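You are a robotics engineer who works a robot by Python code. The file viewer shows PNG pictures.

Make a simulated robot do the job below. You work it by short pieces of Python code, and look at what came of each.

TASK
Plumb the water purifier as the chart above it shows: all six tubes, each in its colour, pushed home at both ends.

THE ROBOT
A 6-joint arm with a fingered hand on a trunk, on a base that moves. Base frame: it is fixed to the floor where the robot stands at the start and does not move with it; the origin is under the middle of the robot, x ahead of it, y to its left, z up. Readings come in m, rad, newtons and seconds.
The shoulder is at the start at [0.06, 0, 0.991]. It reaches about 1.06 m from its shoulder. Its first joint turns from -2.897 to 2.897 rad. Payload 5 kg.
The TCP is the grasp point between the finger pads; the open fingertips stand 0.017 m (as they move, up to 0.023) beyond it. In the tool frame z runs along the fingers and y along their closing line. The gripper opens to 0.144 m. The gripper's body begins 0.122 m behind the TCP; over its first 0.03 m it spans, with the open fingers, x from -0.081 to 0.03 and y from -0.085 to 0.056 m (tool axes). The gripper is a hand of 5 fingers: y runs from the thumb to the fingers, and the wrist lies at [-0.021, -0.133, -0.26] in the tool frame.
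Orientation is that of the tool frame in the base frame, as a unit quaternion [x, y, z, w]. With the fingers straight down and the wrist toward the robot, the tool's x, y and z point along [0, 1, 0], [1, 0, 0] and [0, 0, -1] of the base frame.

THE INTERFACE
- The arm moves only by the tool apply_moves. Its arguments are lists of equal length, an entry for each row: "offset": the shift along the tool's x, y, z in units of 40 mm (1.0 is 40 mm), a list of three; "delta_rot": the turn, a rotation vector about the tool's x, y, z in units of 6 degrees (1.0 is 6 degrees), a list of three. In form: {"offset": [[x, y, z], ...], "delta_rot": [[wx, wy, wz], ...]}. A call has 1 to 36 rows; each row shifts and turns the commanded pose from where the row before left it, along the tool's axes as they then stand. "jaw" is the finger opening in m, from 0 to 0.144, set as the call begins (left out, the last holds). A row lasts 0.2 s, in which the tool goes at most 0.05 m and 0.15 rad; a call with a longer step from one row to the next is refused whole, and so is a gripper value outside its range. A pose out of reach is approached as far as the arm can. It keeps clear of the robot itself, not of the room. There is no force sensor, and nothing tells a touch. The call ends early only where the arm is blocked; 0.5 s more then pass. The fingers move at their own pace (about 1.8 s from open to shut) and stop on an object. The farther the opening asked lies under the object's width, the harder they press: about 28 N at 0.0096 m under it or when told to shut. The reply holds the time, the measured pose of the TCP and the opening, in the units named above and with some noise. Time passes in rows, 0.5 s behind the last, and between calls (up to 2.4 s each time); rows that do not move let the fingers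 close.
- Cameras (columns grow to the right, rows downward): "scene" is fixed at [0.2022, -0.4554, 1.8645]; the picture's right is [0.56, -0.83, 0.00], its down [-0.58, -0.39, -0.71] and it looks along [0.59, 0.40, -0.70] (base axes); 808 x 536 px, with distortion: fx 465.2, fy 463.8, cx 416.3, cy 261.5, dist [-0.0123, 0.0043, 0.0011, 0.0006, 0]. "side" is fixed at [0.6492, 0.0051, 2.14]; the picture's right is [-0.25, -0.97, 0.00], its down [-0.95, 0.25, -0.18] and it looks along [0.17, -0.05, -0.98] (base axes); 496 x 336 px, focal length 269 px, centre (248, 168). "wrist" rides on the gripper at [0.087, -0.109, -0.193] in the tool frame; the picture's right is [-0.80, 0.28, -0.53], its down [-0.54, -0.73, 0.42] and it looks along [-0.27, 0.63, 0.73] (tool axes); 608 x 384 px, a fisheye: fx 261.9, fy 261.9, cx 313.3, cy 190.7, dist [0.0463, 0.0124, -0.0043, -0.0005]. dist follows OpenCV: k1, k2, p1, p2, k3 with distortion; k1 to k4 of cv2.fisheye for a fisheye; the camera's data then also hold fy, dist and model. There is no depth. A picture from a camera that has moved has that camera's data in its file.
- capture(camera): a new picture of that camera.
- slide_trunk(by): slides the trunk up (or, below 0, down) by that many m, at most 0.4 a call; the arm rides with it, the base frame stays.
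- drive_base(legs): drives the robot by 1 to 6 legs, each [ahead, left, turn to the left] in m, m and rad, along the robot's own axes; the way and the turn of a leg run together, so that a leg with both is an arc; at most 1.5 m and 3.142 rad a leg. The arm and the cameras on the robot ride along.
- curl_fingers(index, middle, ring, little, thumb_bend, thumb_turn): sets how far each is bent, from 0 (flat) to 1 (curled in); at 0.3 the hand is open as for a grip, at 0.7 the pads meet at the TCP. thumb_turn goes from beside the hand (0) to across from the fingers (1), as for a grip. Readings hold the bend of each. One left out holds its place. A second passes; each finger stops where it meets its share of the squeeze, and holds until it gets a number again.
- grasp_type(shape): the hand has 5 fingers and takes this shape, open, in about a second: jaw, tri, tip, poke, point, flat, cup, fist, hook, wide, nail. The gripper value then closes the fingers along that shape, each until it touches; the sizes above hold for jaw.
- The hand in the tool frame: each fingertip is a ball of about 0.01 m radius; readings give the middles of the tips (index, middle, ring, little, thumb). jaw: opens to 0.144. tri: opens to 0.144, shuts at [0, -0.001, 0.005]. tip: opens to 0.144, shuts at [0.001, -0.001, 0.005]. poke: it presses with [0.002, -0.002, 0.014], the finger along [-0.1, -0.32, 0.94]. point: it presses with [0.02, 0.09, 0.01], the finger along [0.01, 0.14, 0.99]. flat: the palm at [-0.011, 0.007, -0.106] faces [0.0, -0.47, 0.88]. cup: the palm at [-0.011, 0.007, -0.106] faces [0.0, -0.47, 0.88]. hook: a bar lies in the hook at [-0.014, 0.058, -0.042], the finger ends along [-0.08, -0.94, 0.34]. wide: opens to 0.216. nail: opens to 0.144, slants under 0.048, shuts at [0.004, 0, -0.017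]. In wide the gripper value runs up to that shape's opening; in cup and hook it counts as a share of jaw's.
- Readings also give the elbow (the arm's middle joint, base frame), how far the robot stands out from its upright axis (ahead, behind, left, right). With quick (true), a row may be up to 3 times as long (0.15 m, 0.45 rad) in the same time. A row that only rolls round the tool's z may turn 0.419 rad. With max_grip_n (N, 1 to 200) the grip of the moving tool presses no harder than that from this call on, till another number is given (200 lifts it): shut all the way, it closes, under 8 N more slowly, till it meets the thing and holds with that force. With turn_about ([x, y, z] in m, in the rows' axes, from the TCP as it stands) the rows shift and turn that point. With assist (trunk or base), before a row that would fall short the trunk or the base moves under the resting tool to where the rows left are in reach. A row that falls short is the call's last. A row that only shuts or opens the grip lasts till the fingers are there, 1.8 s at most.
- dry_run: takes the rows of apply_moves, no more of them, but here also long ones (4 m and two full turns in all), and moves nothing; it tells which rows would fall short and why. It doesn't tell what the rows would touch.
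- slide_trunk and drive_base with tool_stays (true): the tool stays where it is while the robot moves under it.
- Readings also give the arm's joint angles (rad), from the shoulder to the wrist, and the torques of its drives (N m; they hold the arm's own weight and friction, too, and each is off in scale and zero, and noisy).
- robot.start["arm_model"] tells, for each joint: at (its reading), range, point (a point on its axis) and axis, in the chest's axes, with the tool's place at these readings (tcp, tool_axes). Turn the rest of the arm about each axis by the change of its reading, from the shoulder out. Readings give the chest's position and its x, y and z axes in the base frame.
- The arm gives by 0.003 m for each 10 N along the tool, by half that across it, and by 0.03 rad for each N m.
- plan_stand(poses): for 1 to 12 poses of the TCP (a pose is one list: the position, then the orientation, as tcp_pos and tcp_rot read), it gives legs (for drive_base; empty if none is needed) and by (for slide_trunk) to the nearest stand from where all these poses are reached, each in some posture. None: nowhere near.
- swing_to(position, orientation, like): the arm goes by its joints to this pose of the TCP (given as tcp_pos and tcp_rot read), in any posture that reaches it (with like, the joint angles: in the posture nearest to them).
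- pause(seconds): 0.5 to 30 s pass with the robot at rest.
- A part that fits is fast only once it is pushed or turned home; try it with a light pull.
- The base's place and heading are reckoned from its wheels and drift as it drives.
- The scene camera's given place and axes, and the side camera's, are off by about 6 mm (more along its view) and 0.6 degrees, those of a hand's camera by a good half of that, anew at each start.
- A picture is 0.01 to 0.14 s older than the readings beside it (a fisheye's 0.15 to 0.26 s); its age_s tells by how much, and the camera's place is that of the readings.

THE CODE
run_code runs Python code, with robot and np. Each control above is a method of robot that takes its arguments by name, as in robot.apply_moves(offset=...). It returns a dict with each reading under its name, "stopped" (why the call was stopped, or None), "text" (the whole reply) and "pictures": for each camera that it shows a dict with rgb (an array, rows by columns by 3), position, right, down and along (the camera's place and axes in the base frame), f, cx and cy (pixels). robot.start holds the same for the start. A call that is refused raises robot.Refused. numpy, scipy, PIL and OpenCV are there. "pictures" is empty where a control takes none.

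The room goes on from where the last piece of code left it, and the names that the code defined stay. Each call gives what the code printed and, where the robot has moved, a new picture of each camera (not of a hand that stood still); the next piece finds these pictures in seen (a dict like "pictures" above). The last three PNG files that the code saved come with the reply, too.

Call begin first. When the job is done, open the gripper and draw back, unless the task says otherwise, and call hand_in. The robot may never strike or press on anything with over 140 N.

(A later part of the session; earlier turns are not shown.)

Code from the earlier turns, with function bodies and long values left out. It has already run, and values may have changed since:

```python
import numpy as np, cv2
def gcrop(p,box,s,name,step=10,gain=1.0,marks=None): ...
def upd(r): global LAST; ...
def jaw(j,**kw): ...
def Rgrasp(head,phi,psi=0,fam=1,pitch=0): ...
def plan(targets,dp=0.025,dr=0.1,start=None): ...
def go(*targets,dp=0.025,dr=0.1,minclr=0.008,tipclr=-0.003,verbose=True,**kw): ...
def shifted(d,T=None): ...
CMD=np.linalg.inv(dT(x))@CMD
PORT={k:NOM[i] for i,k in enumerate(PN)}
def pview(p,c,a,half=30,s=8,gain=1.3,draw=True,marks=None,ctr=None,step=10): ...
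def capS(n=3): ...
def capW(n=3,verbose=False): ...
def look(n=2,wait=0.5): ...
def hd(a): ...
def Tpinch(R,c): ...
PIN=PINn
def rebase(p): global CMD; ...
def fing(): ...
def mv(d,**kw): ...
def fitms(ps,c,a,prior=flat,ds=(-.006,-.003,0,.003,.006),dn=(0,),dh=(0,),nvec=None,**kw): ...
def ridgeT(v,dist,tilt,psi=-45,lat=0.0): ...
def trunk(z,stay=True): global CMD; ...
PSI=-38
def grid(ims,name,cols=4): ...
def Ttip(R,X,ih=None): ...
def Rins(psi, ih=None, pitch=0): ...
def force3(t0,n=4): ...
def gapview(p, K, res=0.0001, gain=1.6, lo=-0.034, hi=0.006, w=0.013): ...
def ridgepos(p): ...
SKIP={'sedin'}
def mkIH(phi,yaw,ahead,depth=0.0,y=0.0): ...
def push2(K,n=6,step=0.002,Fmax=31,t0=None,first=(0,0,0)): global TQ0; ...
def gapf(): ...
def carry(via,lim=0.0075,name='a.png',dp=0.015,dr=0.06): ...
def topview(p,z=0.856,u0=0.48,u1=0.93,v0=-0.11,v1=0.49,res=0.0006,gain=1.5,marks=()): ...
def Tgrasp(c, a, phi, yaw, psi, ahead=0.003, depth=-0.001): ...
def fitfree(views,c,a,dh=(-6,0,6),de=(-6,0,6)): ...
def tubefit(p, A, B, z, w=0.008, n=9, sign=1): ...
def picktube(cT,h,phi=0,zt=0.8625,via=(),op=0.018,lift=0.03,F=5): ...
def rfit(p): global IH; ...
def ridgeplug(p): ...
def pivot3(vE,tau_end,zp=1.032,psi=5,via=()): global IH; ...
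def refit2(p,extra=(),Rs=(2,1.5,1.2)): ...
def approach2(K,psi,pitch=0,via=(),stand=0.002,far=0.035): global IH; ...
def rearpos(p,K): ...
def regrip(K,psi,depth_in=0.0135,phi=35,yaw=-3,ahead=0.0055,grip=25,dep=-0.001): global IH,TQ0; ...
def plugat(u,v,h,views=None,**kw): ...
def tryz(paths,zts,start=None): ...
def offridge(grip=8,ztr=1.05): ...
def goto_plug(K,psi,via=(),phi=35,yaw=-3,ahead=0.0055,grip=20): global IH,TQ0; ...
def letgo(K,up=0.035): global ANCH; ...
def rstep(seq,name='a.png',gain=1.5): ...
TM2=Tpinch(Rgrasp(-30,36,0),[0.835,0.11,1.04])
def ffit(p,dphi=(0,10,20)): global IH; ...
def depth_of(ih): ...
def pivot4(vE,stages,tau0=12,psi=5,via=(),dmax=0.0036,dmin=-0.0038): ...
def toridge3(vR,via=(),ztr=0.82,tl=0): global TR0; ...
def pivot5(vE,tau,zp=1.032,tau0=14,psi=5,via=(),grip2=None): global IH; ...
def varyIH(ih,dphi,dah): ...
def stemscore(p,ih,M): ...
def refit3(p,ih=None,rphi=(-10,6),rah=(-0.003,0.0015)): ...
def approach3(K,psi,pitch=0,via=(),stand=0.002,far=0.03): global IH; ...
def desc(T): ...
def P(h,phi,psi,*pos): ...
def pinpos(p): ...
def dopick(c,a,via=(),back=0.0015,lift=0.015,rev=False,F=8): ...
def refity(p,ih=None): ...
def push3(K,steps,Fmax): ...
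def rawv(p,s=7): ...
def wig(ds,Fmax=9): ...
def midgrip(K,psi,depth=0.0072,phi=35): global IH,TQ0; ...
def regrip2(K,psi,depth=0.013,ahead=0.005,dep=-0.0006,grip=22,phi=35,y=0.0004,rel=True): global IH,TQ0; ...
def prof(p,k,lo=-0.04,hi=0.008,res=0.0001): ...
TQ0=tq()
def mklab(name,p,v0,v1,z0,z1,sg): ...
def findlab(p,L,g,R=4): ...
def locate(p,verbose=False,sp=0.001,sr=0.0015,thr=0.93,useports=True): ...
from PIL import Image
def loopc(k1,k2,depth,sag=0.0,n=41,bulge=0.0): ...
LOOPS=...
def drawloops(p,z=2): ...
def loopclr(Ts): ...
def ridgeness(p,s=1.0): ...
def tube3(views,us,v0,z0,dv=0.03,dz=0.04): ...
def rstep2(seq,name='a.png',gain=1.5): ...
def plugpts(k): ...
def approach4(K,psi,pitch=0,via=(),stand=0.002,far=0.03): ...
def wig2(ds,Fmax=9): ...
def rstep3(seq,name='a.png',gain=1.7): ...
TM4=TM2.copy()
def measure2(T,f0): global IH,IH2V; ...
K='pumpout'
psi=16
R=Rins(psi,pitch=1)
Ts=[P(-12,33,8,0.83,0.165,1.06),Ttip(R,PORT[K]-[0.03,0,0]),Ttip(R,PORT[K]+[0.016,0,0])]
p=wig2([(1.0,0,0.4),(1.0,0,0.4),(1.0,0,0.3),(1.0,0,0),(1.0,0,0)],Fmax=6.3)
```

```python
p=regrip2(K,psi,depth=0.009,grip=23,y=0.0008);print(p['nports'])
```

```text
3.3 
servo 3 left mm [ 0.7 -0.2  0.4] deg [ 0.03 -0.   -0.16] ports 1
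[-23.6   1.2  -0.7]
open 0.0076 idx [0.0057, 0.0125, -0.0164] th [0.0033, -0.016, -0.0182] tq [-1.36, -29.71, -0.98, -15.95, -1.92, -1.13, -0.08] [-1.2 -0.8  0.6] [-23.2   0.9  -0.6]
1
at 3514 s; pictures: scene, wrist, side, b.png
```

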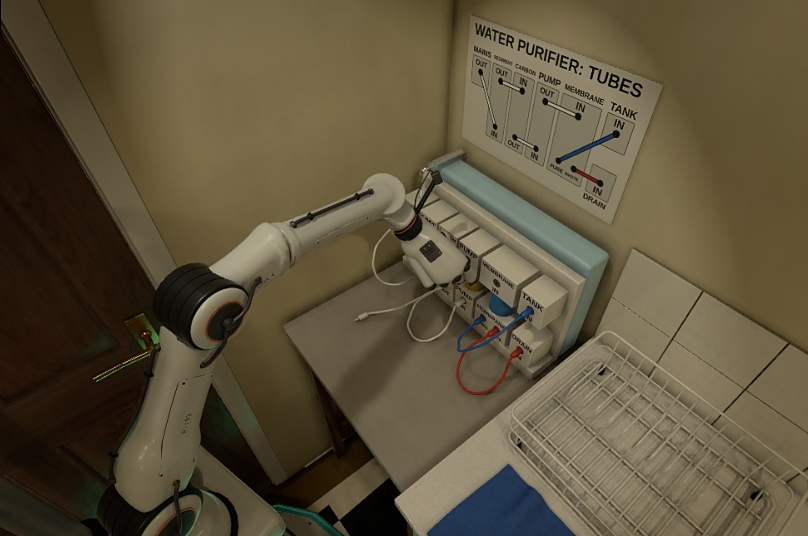

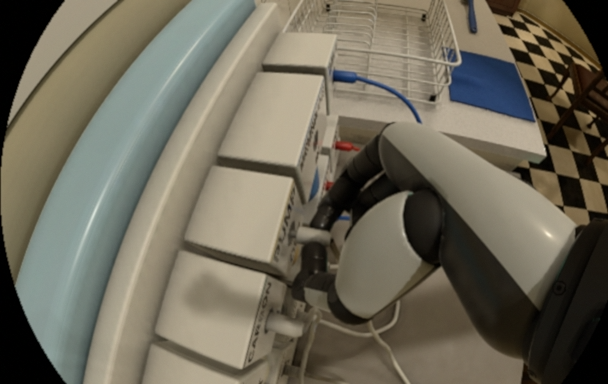

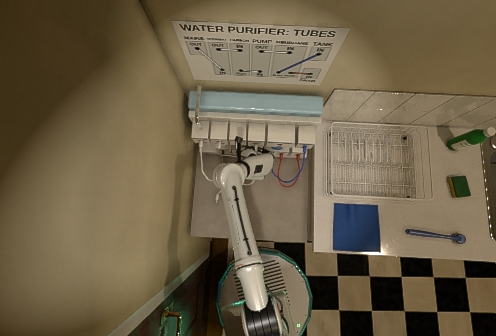

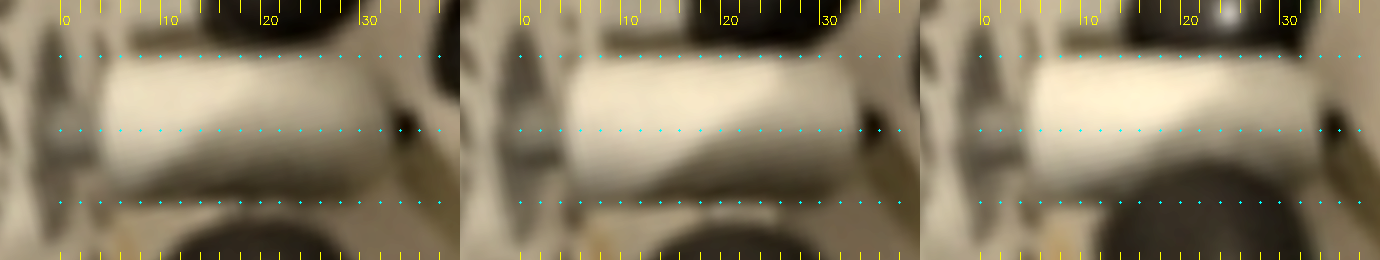

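```python
p=push2(K,n=10,step=0.0018,Fmax=18,t0=1)
```

```text
0 [ 9.2 -0.1 -1.3] F 6.1 open 0.0079 x 0.0057 0.0031
1 [10.4 -0.2 -0.9] F 10.0 open 0.0076 x 0.0057 0.0011
2 [11.1 -0.2 -0.9] F 11.7 open 0.0084 x 0.0057 0.0011
3 [13.8 -0.2 -1.6] F 11.1 open 0.0085 x 0.0057 0.003
4 [15.8  0.2 -1.4] F 11.9 open 0.008 x 0.0057 0.003
5 [16.1  0.1 -1.1] F 15.3 open 0.008 x 0.0057 0.0019
6 [15.9  0.5  0.6] F 19.3 open 0.0086 x 0.0057 0.0019
at 3522 s; pictures: scene, wrist, side, a.png
```

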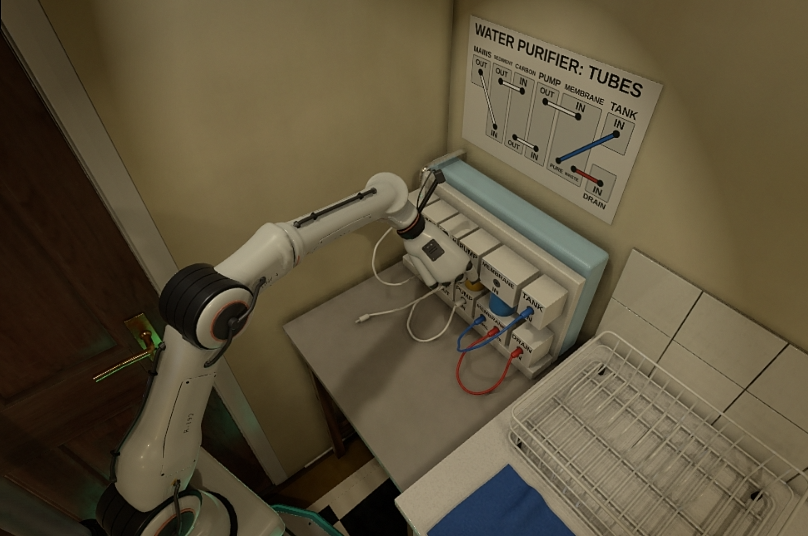

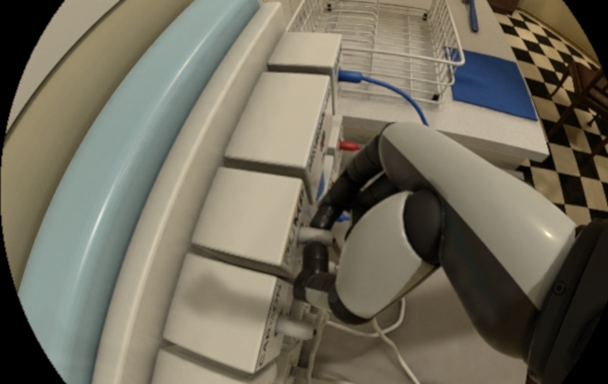

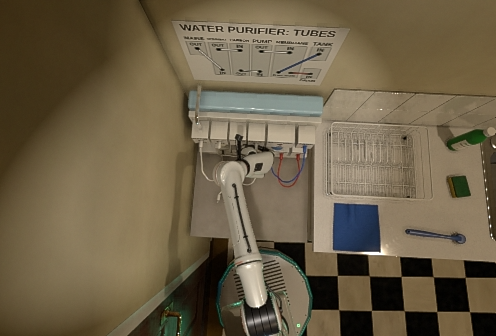

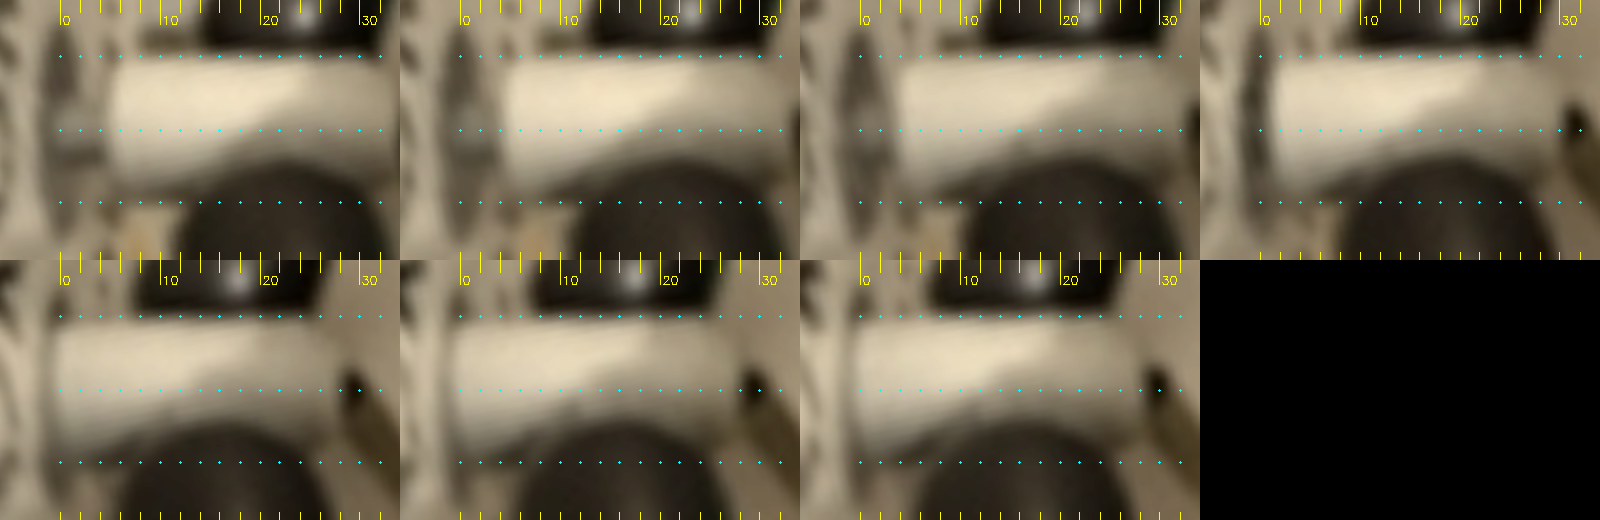

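```python
p,ims=letgo(K);go(shifted([-0.03,-0.005,0.04]),P(30,25,8,0.77,0.17,1.19),P(55,20,3,0.68,0.20,1.12),verbose=False);p=capW(4);rebase(p);print(p['nports']);grid(ims+[gapview(p,K),gapview(p,'carbin')],'b.png',4)
pA=p;ps=capS(6);Image.fromarray(topview(p,u0=0.55,u1=0.93,v0=0.12,v1=0.48,res=0.0005)).save('a.png');LOOPS['pumpplug']=plugpts('pumpout')
```

```text
13.0 6.4 
9
at 3533 s; pictures: scene, wrist, side, b.png, a.png
```

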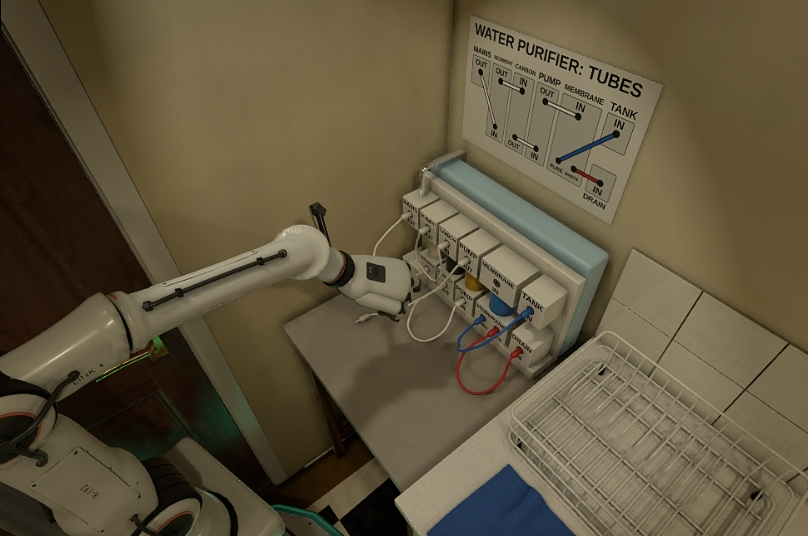

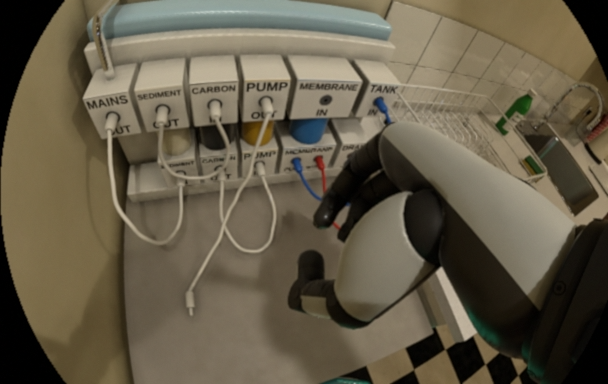

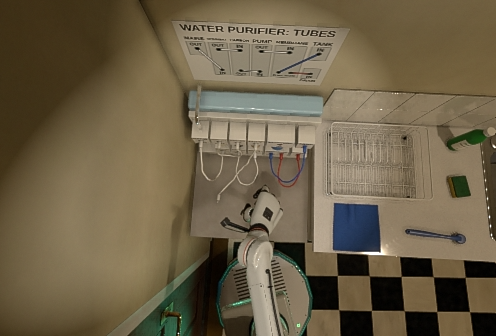

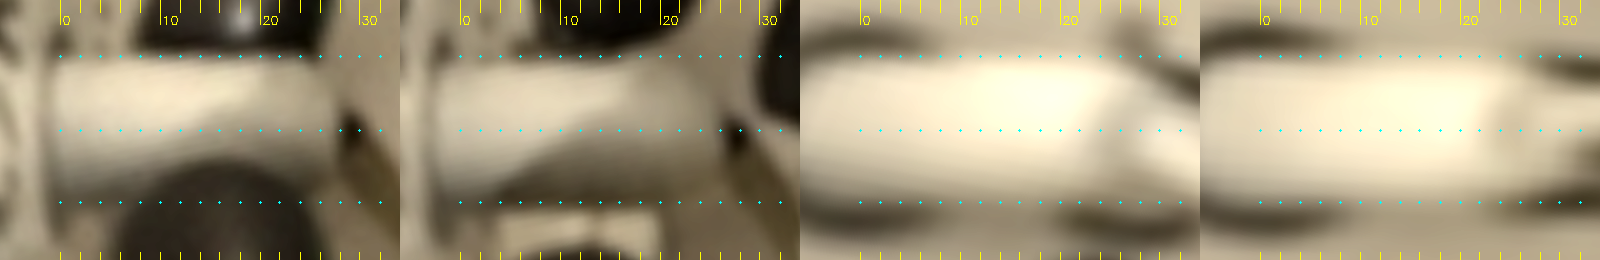

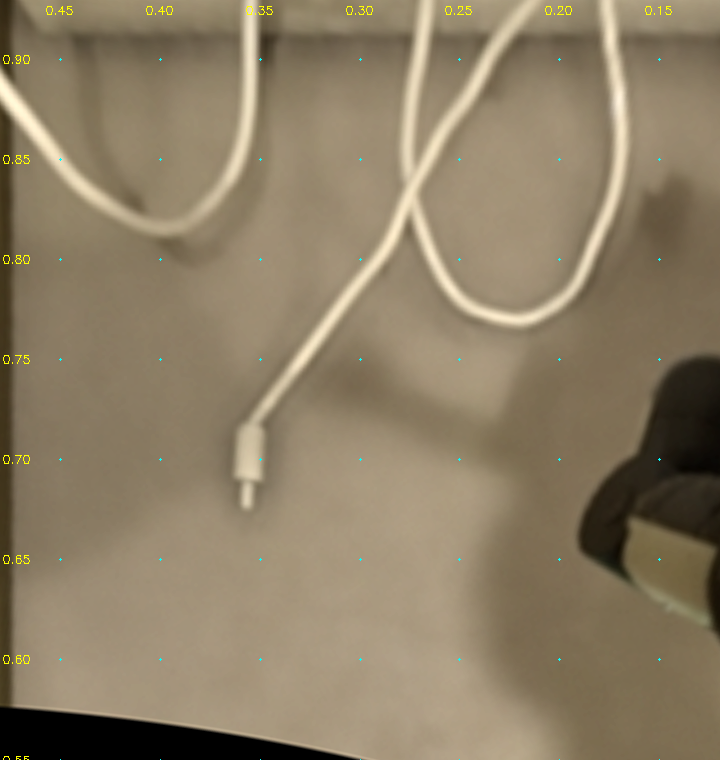

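```python
c,a=plugat(0.704,0.355,177,views=[ps,p]);Tg=Tpinch(Rgrasp(hd(a),0),np.r_[c[:2]-0.0025*a[:2],0.862]);print(loopclr([Tg]),loopclr([shifted([0,0,0.05],Tg)]))
tryz([P(120,5,0,0.66,0.30,1.05),P(177,0,0,0.67,0.35,0.95),Tg],(1.0,))
Image.fromarray(drawloops(p)[:700,:900]).save('a.png');Image.fromarray(drawloops(ps,4)[750:1450,1350:2150]).save('b.png')
```

```text
fit c [703.5 354.3 857.8] head 174.4 elev -0.0 score 92.5
{'blue': (0.143, 'wrist'), 'red': (0.198, 'wrist'), 'cp': (0.071, 'tIP'), 'ms': (-0.011, 'palm'), 'carbplug': (0.108, 'flange'), 'pumpplug': (0.105, 'wrist')} {'blue': (0.174, 'wrist'), 'red': (0.231, 'palm2'), 'cp': (0.081, 'tIP'), 'ms': (-0.007, 'lPIP'), 'carbplug': (0.109, 'palm2'), 'pumpplug': (0.121, 'wrist')}
1.0 slide err 0.0000 {'err': 0.0, 'margin': 0.63, 'maxdq': 0.1, 'minq6': 0.79, 'q': array([ 0.09,  0.53,  1.59,  0.47,  1.12, -2.  ]), 'tips': (0.0017, 'itip', 'table', 43), 'body': (0.0087, 'iDIP', 'table', 43)}
at 3533 s; pictures: a.png, b.png
```

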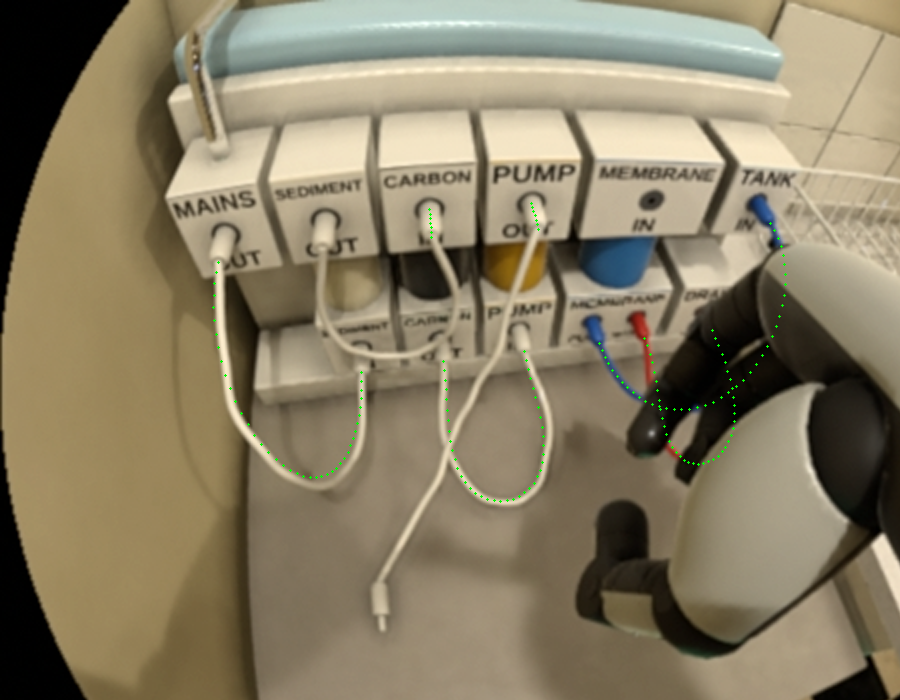

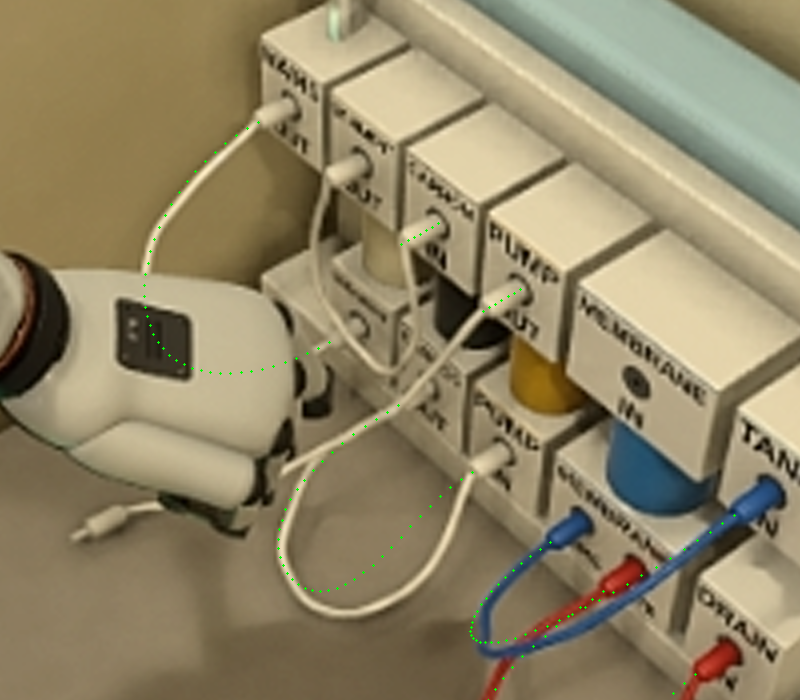

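```python
LOOPS['ms']=loopc('mains','sedin',0.125,0.015)
ph=-24;Tg=P(hd(a),ph,0,c[0],c[1],0.862);T2=P(160,ph,0,0.659,0.2745,0.864);T1=P(167,ph,0,0.683,0.32,0.864)
pre=[P(110,0,0,0.65,0.27,1.06),P(165,-18,0,0.655,0.34,0.97),P(hd(a),ph,0,c[0]-0.02,c[1]+0.002,0.91)]
print(loopclr(plan(pre+[Tg,T1,T2])));tryz(pre+[Tg,T1,T2,shifted([0,0,0.05],T2)],(0.95,1.0,1.07))
```

```text
{'blue': (0.17, 'rPIP'), 'red': (0.2, 'tIP'), 'cp': (0.077, 'tIP'), 'ms': (0.017, 'lPIP'), 'carbplug': (0.154, 'iPIP'), 'pumpplug': (0.154, 'iPIP')}
0.95 slide err 0.0000 {'err': 0.0, 'margin': 0.39, 'maxdq': 0.08, 'minq6': 0.5, 'q': array([ 0.1 , -0.05,  2.11,  0.6 ,  0.6 , -1.86]), 'tips': (0.0015, 'itip', 'table', 43), 'body': (0.0071, 'iDIP', 'table', 43)}
1.0 slide err 0.0000 {'err': 0.0, 'margin': 0.34, 'maxdq': 0.09, 'minq6': 0.43, 'q': array([ 0.1 ,  0.02,  2.18,  0.81,  0.5 , -2.05]), 'tips': (0.0015, 'itip', 'table', 43), 'body': (0.0071, 'iDIP', 'table', 43)}
1.07 slide err 0.0000 {'err': 0.0, 'margin': 0.16, 'maxdq': 0.11, 'minq6': 0.4, 'q': array([ 0.1 ,  0.14,  2.23,  1.24,  0.41, -2.46]), 'tips': (0.0015, 'itip', 'table', 43), 'body': (0.0071, 'iDIP', 'table', 43)}
at 3533 s; pictures: none, as the robot has not moved
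```

```python
trunk(0.95);go(*pre,verbose=False,jaw=0.027,max_grip_n=10);p=look(2);rebase(p);p=capW(3);c1,a1=fitms([p],c,a,ds=(-.003,0,.003),dh=(-5,0,5));print(np.round((c1-c)*1000,1),p['nports']);grid([pview(p,c1,a1,30,7,gain=1.6)],'b.png')
if np.linalg.norm(c1-c)<0.004:
    c=(c+c1)/2;p=pick2(c,a,dh=0,ph=ph,back=0.0,lift=0,F=6);print(gapf())
```

```text
trunk 0.9506 [0.678 0.199 1.103] [0.077, -0.201, 0.0, 1.765, -0.599, 1.126, 0.75]
fit c [705.8 353.8 857.8] head 176.9 elev -0.0 score 30.8
[ 2.3 -0.4  0. ] 0
servo 1 left mm [-0.2  0.7 -0.4] deg [-0.14  0.08 -0.21] ports 0
down 5 F 10.1 seen [-0.9  1.2  0.5]
shut open 0.0118 idx [0.0048, 0.0155, -0.0169] th [0.0029, -0.0155, -0.0193] tq [-0.19, -19.56, -1.19, -10.88, 0.89, -0.17, 0.04]
held? open 0.0085 idx [0.0031, 0.015, -0.0146] th [0.0026, -0.0156, -0.0175] tq [-0.38, -23.43, -1.08, -14.9, 1.66, 0.1, 0.2]
10.599999999999998
at 3555 s; pictures: scene, wrist, side, b.png, a.png
```

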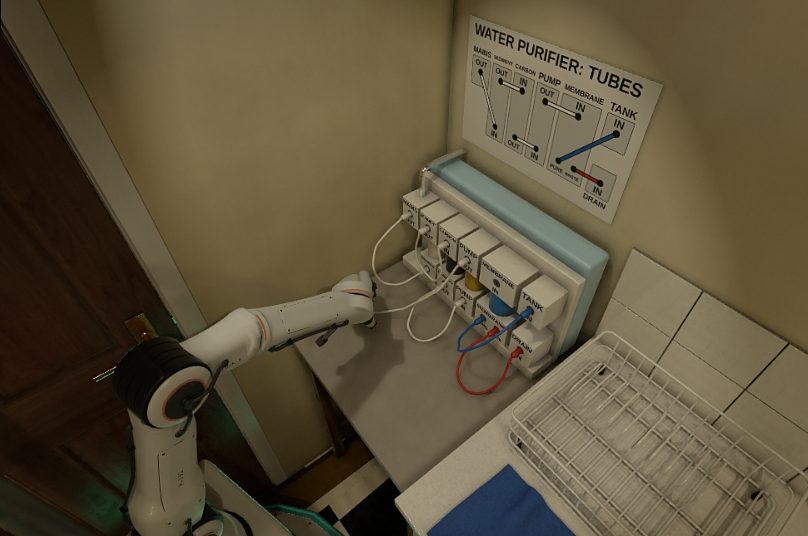

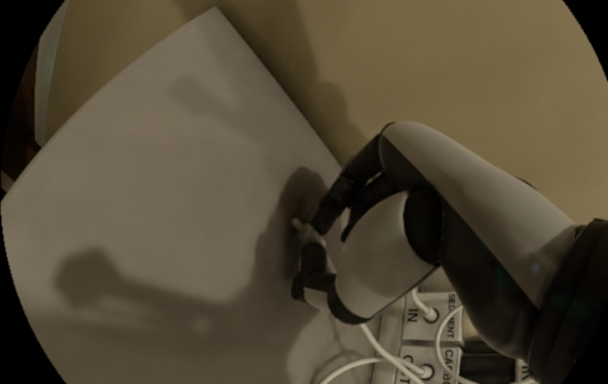

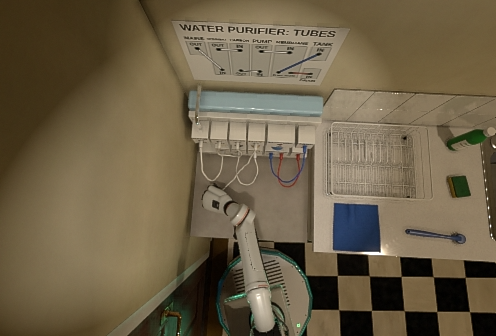

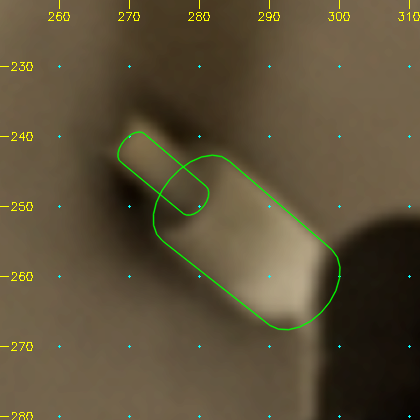

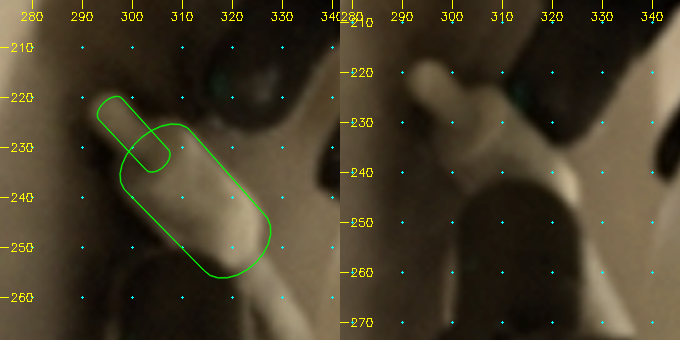

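```python
print(np.round(CMD@np.r_[PIN,1],4))
go(P(167,ph,0,0.685,0.32,0.869),P(160,ph,0,0.661,0.2745,0.869),P(160,ph,0,0.661,0.2745,0.8635),dp=0.008,dr=0.04,minclr=0.003,verbose=False);print(fing())
jaw(0.027,max_grip_n=10);upd(robot.pause(seconds=0.8));go(shifted([-0.004,0.002,0.03]),dp=0.008,minclr=0.003,verbose=False);go(P(160,-5,0,0.655,0.275,0.94),verbose=False);p=capW(3);rebase(p);ps=capS(6)
c,a=plugat(0.661,0.2745,160,views=[p],dn=(-0.008,-0.004,0,0.004,0.008),dh=(-15,0,15),ds=(-0.006,0,0.006));grid([pview(p,c,a,30,7,gain=1.6),pview(ps,c,a,20,10,gain=1.5)],'b.png');print(p['nports'])
```

```text
[0.7054 0.3532 0.8693 1.    ]
open 0.0091 idx [0.0035, 0.0147, -0.0152] th [0.0026, -0.0156, -0.0175] tq [-0.86, -18.86, -0.66, -14.98, 1.3, -0.1, 0.2]
fit c [660.2 278.6 857.8] head 161.1 elev 0.0 score 42.9
1
at 3563 s; pictures: scene, wrist, side, b.png
```

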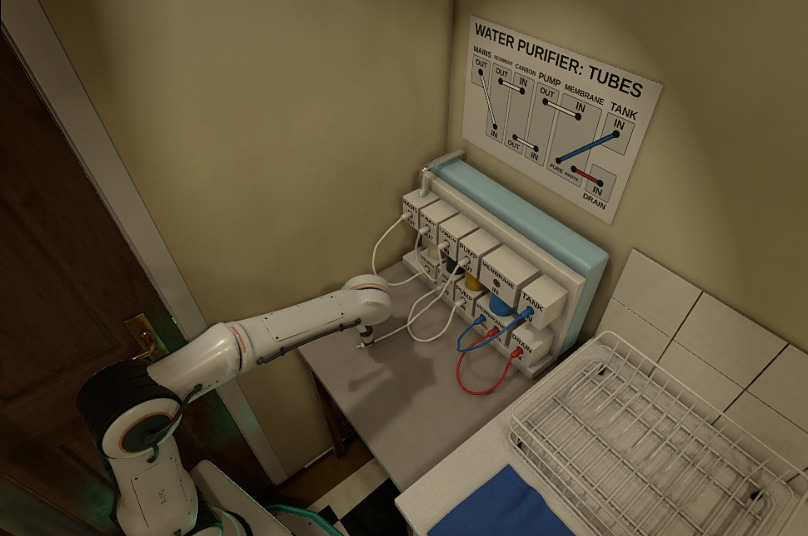

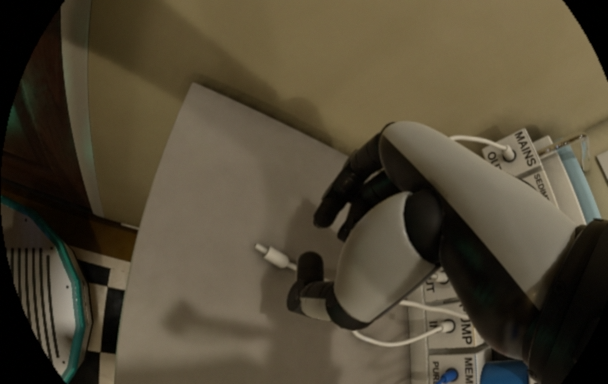

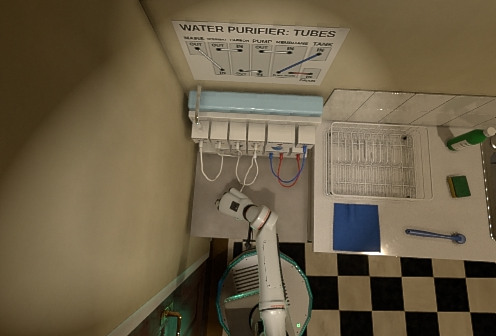

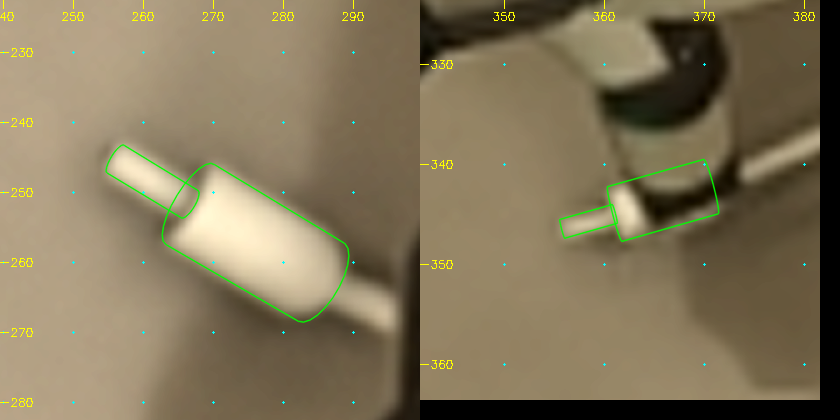

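```python
Image.fromarray(np.hstack([topview(pA,z=0.9635,u0=0.88,u1=1.0,v0=0.02,v1=0.17,res=0.0003),topview(ps,z=0.9635,u0=0.88,u1=1.0,v0=0.02,v1=0.17,res=0.0003)])).save('a.png')
for vR in (0.095,0.105,0.115): print(vR,loopclr([ridgeT(vR,0.007,0,PSI),ridgeT(vR,0.006,17,PSI)]))
for vE in (0.08,0.09,0.10,0.11): print(vE,loopclr([Tpinch(Rgrasp(0,41,5),[0.893,vE,1.03]),Tpinch(Rgrasp(0,19,5),[0.893,vE,1.025]),Tpinch(Rgrasp(0,41,5),[0.853,vE,1.026]),Tpinch(Rgrasp(0,19,5),[0.862,vE,1.026])]))
print('TM2',loopclr([TM2]),'TM4',loopclr([TM4]))
```

```text
0.095 {'blue': (0.07, 'ltip'), 'red': (0.154, 'tIP'), 'cp': (0.183, 'tIP'), 'ms': (0.251, 'cam'), 'carbplug': (0.163, 'ttip'), 'pumpplug': (0.09, 'ttip')}
0.105 {'blue': (0.074, 'ltip'), 'red': (0.156, 'tIP'), 'cp': (0.177, 'tIP'), 'ms': (0.243, 'cam'), 'carbplug': (0.153, 'ttip'), 'pumpplug': (0.08, 'tIP')}
0.115 {'blue': (0.078, 'ltip'), 'red': (0.158, 'tIP'), 'cp': (0.173, 'tIP'), 'ms': (0.236, 'cam'), 'carbplug': (0.143, 'ttip'), 'pumpplug': (0.071, 'ttip')}
0.08 {'blue': (-0.002, 'iPIP'), 'red': (0.086, 'itip'), 'cp': (0.113, 'tIP'), 'ms': (0.209, 'wrist'), 'carbplug': (0.113, 'tMCP'), 'pumpplug': (0.039, 'tMCP')}
0.09 {'blue': (0.005, 'iPIP'), 'red': (0.085, 'itip'), 'cp': (0.109, 'tIP'), 'ms': (0.202, 'wrist'), 'carbplug': (0.103, 'tMCP'), 'pumpplug': (0.03, 'tMCP')}
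0.1 {'blue': (0.014, 'iPIP'), 'red': (0.084, 'rPIP'), 'cp': (0.105, 'tIP'), 'ms': (0.195, 'wrist'), 'carbplug': (0.093, 'tMCP'), 'pumpplug': (0.021, 'tMCP')}
0.11 {'blue': (0.023, 'iPIP'), 'red': (0.084, 'rPIP'), 'cp': (0.102, 'tIP'), 'ms': (0.188, 'wrist'), 'carbplug': (0.083, 'tMCP'), 'pumpplug': (0.012, 'tMCP')}
TM2 {'blue': (0.043, 'iDIP'), 'red': (0.112, 'itip'), 'cp': (0.112, 'tIP'), 'ms': (0.135, 'wrist'), 'carbplug': (0.082, 'tMCP'), 'pumpplug': (0.036, 'tMCP')} TM4 {'blue': (0.06, 'iDIP'), 'red': (0.131, 'itip'), 'cp': (0.118, 'tIP'), 'ms': (0.148, 'wrist'), 'carbplug': (0.124, 'tMCP'), 'pumpplug': (0.1, 'tIP')}
at 3563 s; pictures: a.png
```

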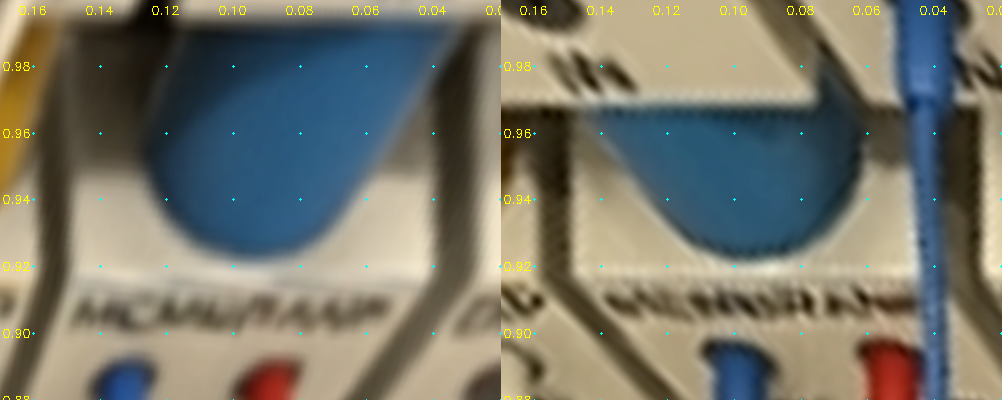

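```python
via=[P(161,6,0,0.666,0.276,0.895),P(158,12,0,0.677,0.262,0.96),P(150,16,0,0.695,0.23,1.05),P(125,18,-5,0.72,0.18,1.12),P(100,18,-15,0.76,0.14,1.15),P(90,18,-22,0.80,0.12,1.16)]
Tg=P(hd(a),0,0,c[0],c[1],0.862);print(loopclr(plan([Tg]+via)));tryz([Tg]+via,(0.95,1.0))
p,c,a=dopick(c,a,via=[],back=0.0025,lift=0.004,F=8.5);print(gapf());ANCH=PORT['pumpout']-[0.027,0,0]
```

```text
{'blue': (0.121, 'lPIP'), 'red': (0.172, 'palm2'), 'cp': (0.046, 'lPIP'), 'ms': (0.067, 'iPIP'), 'carbplug': (0.106, 'palm'), 'pumpplug': (0.095, 'lPIP')}
0.95 slide err 0.0000 {'err': 0.0, 'margin': 0.69, 'maxdq': 0.07, 'minq6': 0.71, 'q': array([ 0.47, -0.  ,  1.64,  0.54,  0.71, -0.7 ]), 'tips': (0.0017, 'itip', 'table', 5), 'body': (0.0087, 'iDIP', 'table', 5)}
1.0 slide err 0.0000 {'err': 0.0, 'margin': 0.63, 'maxdq': 0.07, 'minq6': 0.6, 'q': array([ 0.47, -0.  ,  1.75,  0.7 ,  0.6 , -0.83]), 'tips': (0.0017, 'itip', 'table', 5), 'body': (0.0087, 'iDIP', 'table', 5)}
at [0.6686 0.2759 0.8961] err mm/deg [ 2.5 -1.3  1.1] [ 0.    0.   -0.07] open 0.0263
fit c [660.1 276.8 857.8] head 160.9 elev 0.0 score 38.2
ports 2 diff [-0.1 -1.8 -0. ]
servo 2 left mm [ 0.1 -1.3  0.6] deg [-0.06  0.08 -0.17] ports 1
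down 7 F 10.5 seen [-1.   0.6 -1.1]
shut open 0.0141 idx [0.0042, 0.016, -0.018] th [0.0029, -0.0166, -0.0189] tq [0.24, -19.44, -0.81, -10.6, 0.69, 0.2, -0.14]
held? open 0.0115 idx [0.0044, 0.0152, -0.017] th [0.0035, -0.0161, -0.0177] tq [-0.12, -22.55, -1.49, -14.56, 2.03, 0.74, 0.05]
11.3
at 3583 s; pictures: scene, wrist, side, b.png, a.png
```

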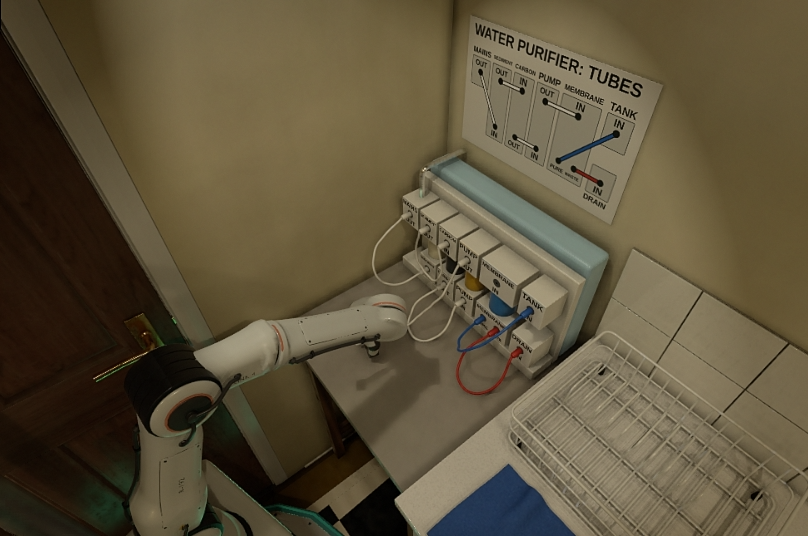

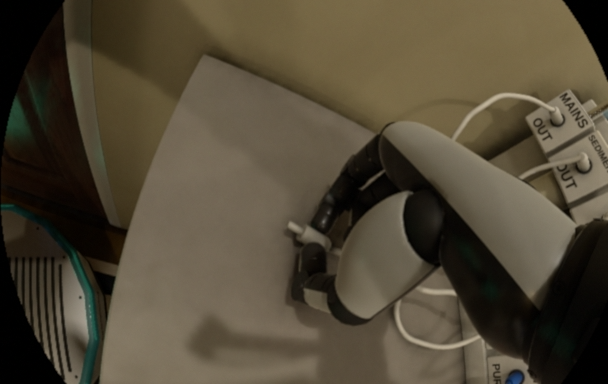

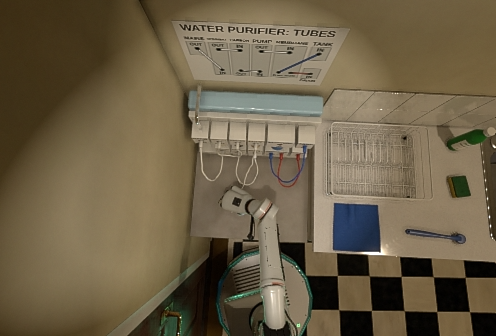

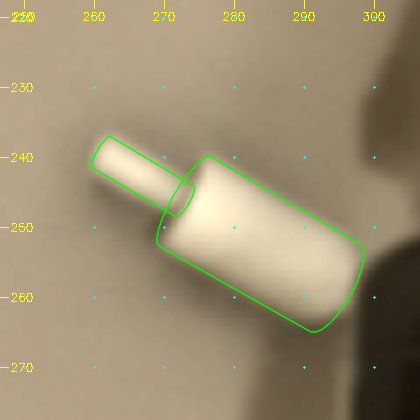

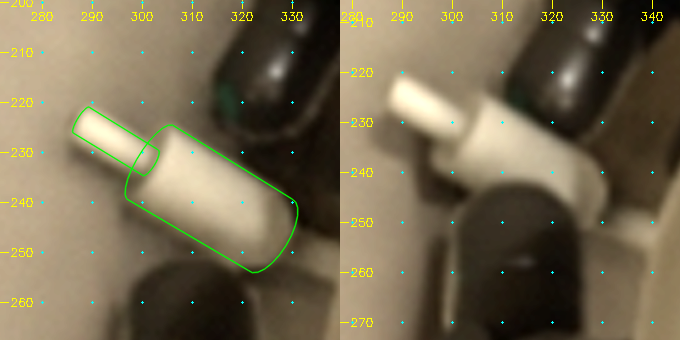

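```python
ok=carry(via,dp=0.012,name='b.png')
if ok:
    vR=0.10;via2=[P(90,14,-30,.845,0.103,1.16)];tryz(via2+[ridgeT(vR,0.05,8,PSI),ridgeT(vR,0.028,0,PSI),ridgeT(vR,0.007,0,PSI),ridgeT(vR,0.006,17,PSI)],(0.81,))
    p=toridge3(vR,via2,ztr=0.81,tl=0);IH=mkIH(0,0,0.002,0.004);print(ridgepos(p),p['nports']);grid([rfit(p),gcrop(p,(275,205,341,266),6,None,gain=1.6)],'a.png')
```

```text
open 0.0115 gap 11.3 [0.668 0.276 0.878]
open 0.0115 gap 11.3 [0.677 0.263 0.943]
open 0.0000 gap 2.1 [0.694 0.231 1.033]
SLIPPING
at 3588 s; pictures: scene, wrist, side, b.png
```

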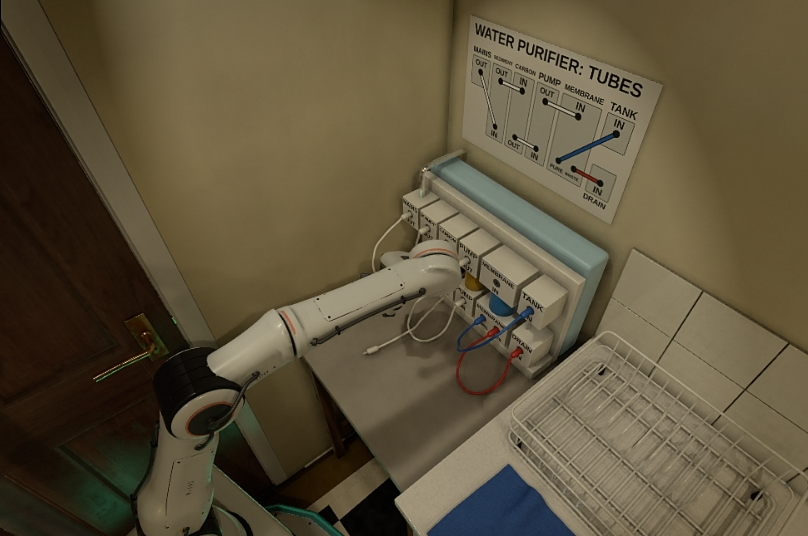

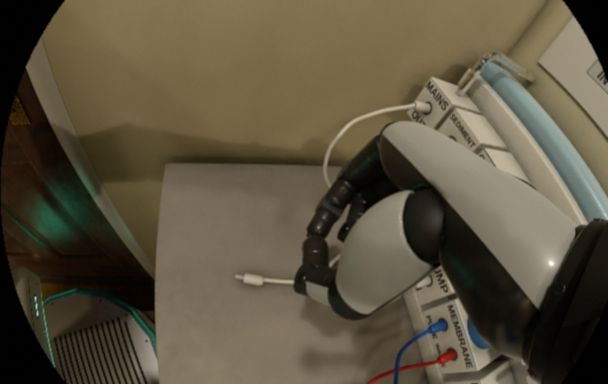

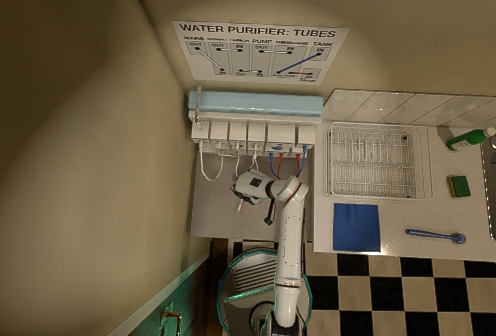

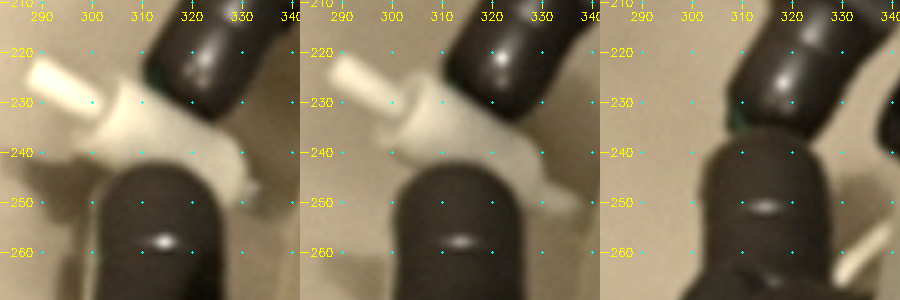

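```python
ANCH=None;go(P(150,0,0,0.65,0.24,1.0),verbose=False,jaw=0.027,max_grip_n=10);p=capW(3);rebase(p);ps=capS(6);print(p['nports'])
Image.fromarray(topview(p,u0=0.56,u1=0.80,v0=0.14,v1=0.38,res=0.0004)).save('a.png')
c,a=plugat(0.66,0.25,172,views=[p],dn=(-0.008,-0.004,0,0.004,0.008),dh=(-15,0,15),ds=(-0.008,0,0.008));grid([pview(p,c,a,30,7,gain=1.6),pview(ps,c,a,20,10,gain=1.5)],'b.png')
```

```text
2
fit c [663.2 249.9 857.8] head 166.1 elev -0.0 score 46.5
at 3589 s; pictures: scene, wrist, side, a.png, b.png
```

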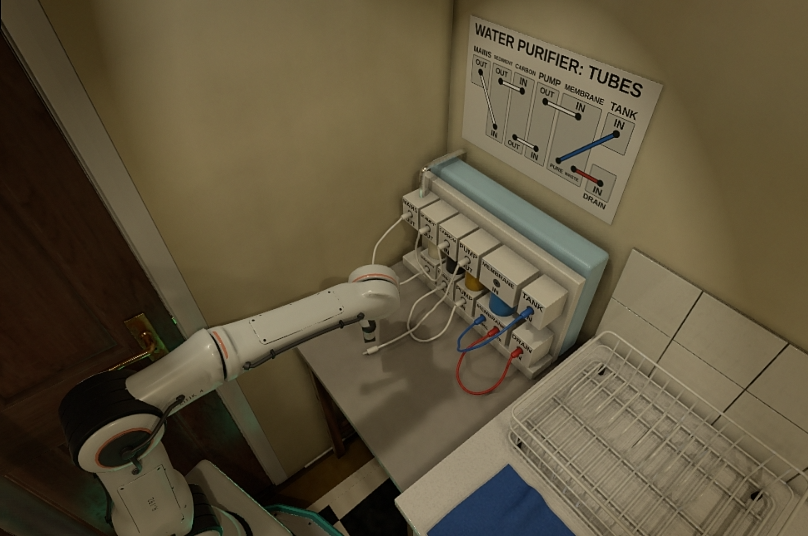

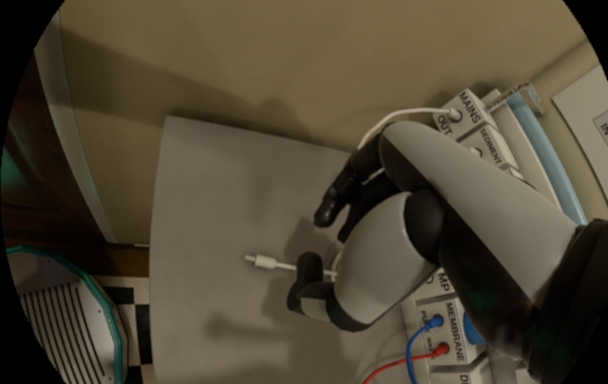

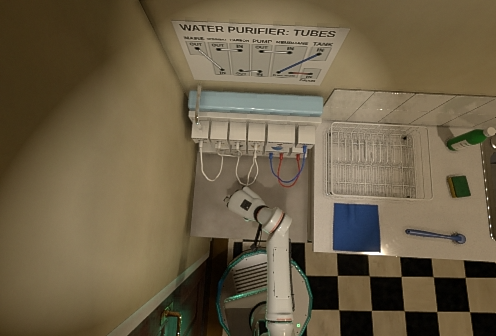

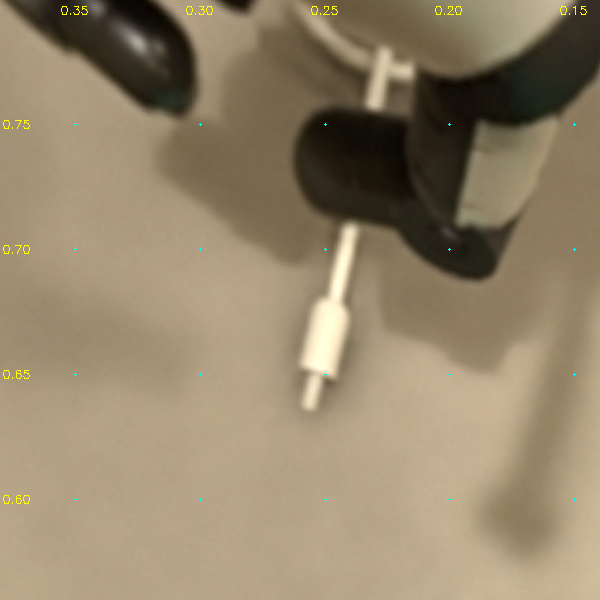

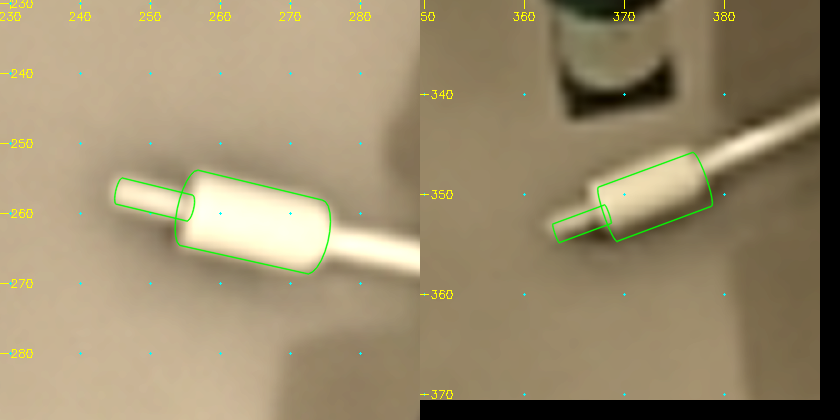

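```python
c,a=fitms([p,ps],c,a,ds=(-.002,0,.002),dh=(-3,0,3))
p,c,a=dopick(c,a,via=[],back=0.004,lift=0.004,F=8.5);print(gapf());ANCH=PORT['pumpout']-[0.027,0,0]
```

```text
fit c [662.7 250.3 857.8] head 167.2 elev 0.0 score 69.6
at [0.6683 0.2507 0.8949] err mm/deg [-1.9  1.6 -0.1] [-0.22 -0.24  0.44] open 0.0277
fit c [662.6 252.1 857.8] head 167.1 elev 0.0 score 44.4
ports 2 diff [-0.2  1.7 -0.1]
servo 2 left mm [-0.1 -0.2  0.1] deg [ 0.16  0.15 -0.39] ports 1
down 6 F 10.7 seen [ 2.1  2.4 -1.2]
shut open 0.0129 idx [0.0055, 0.014, -0.0161] th [0.0029, -0.0169, -0.0187] tq [0.25, -20.07, -0.66, -10.81, 0.69, 0.27, -0.16]
held? open 0.0117 idx [0.004, 0.0143, -0.0172] th [0.0031, -0.0173, -0.0177] tq [-0.83, -23.48, -0.99, -14.19, 2.17, 1.06, 0.07]
11.600000000000001
at 3608 s; pictures: scene, wrist, side, b.png, a.png
```

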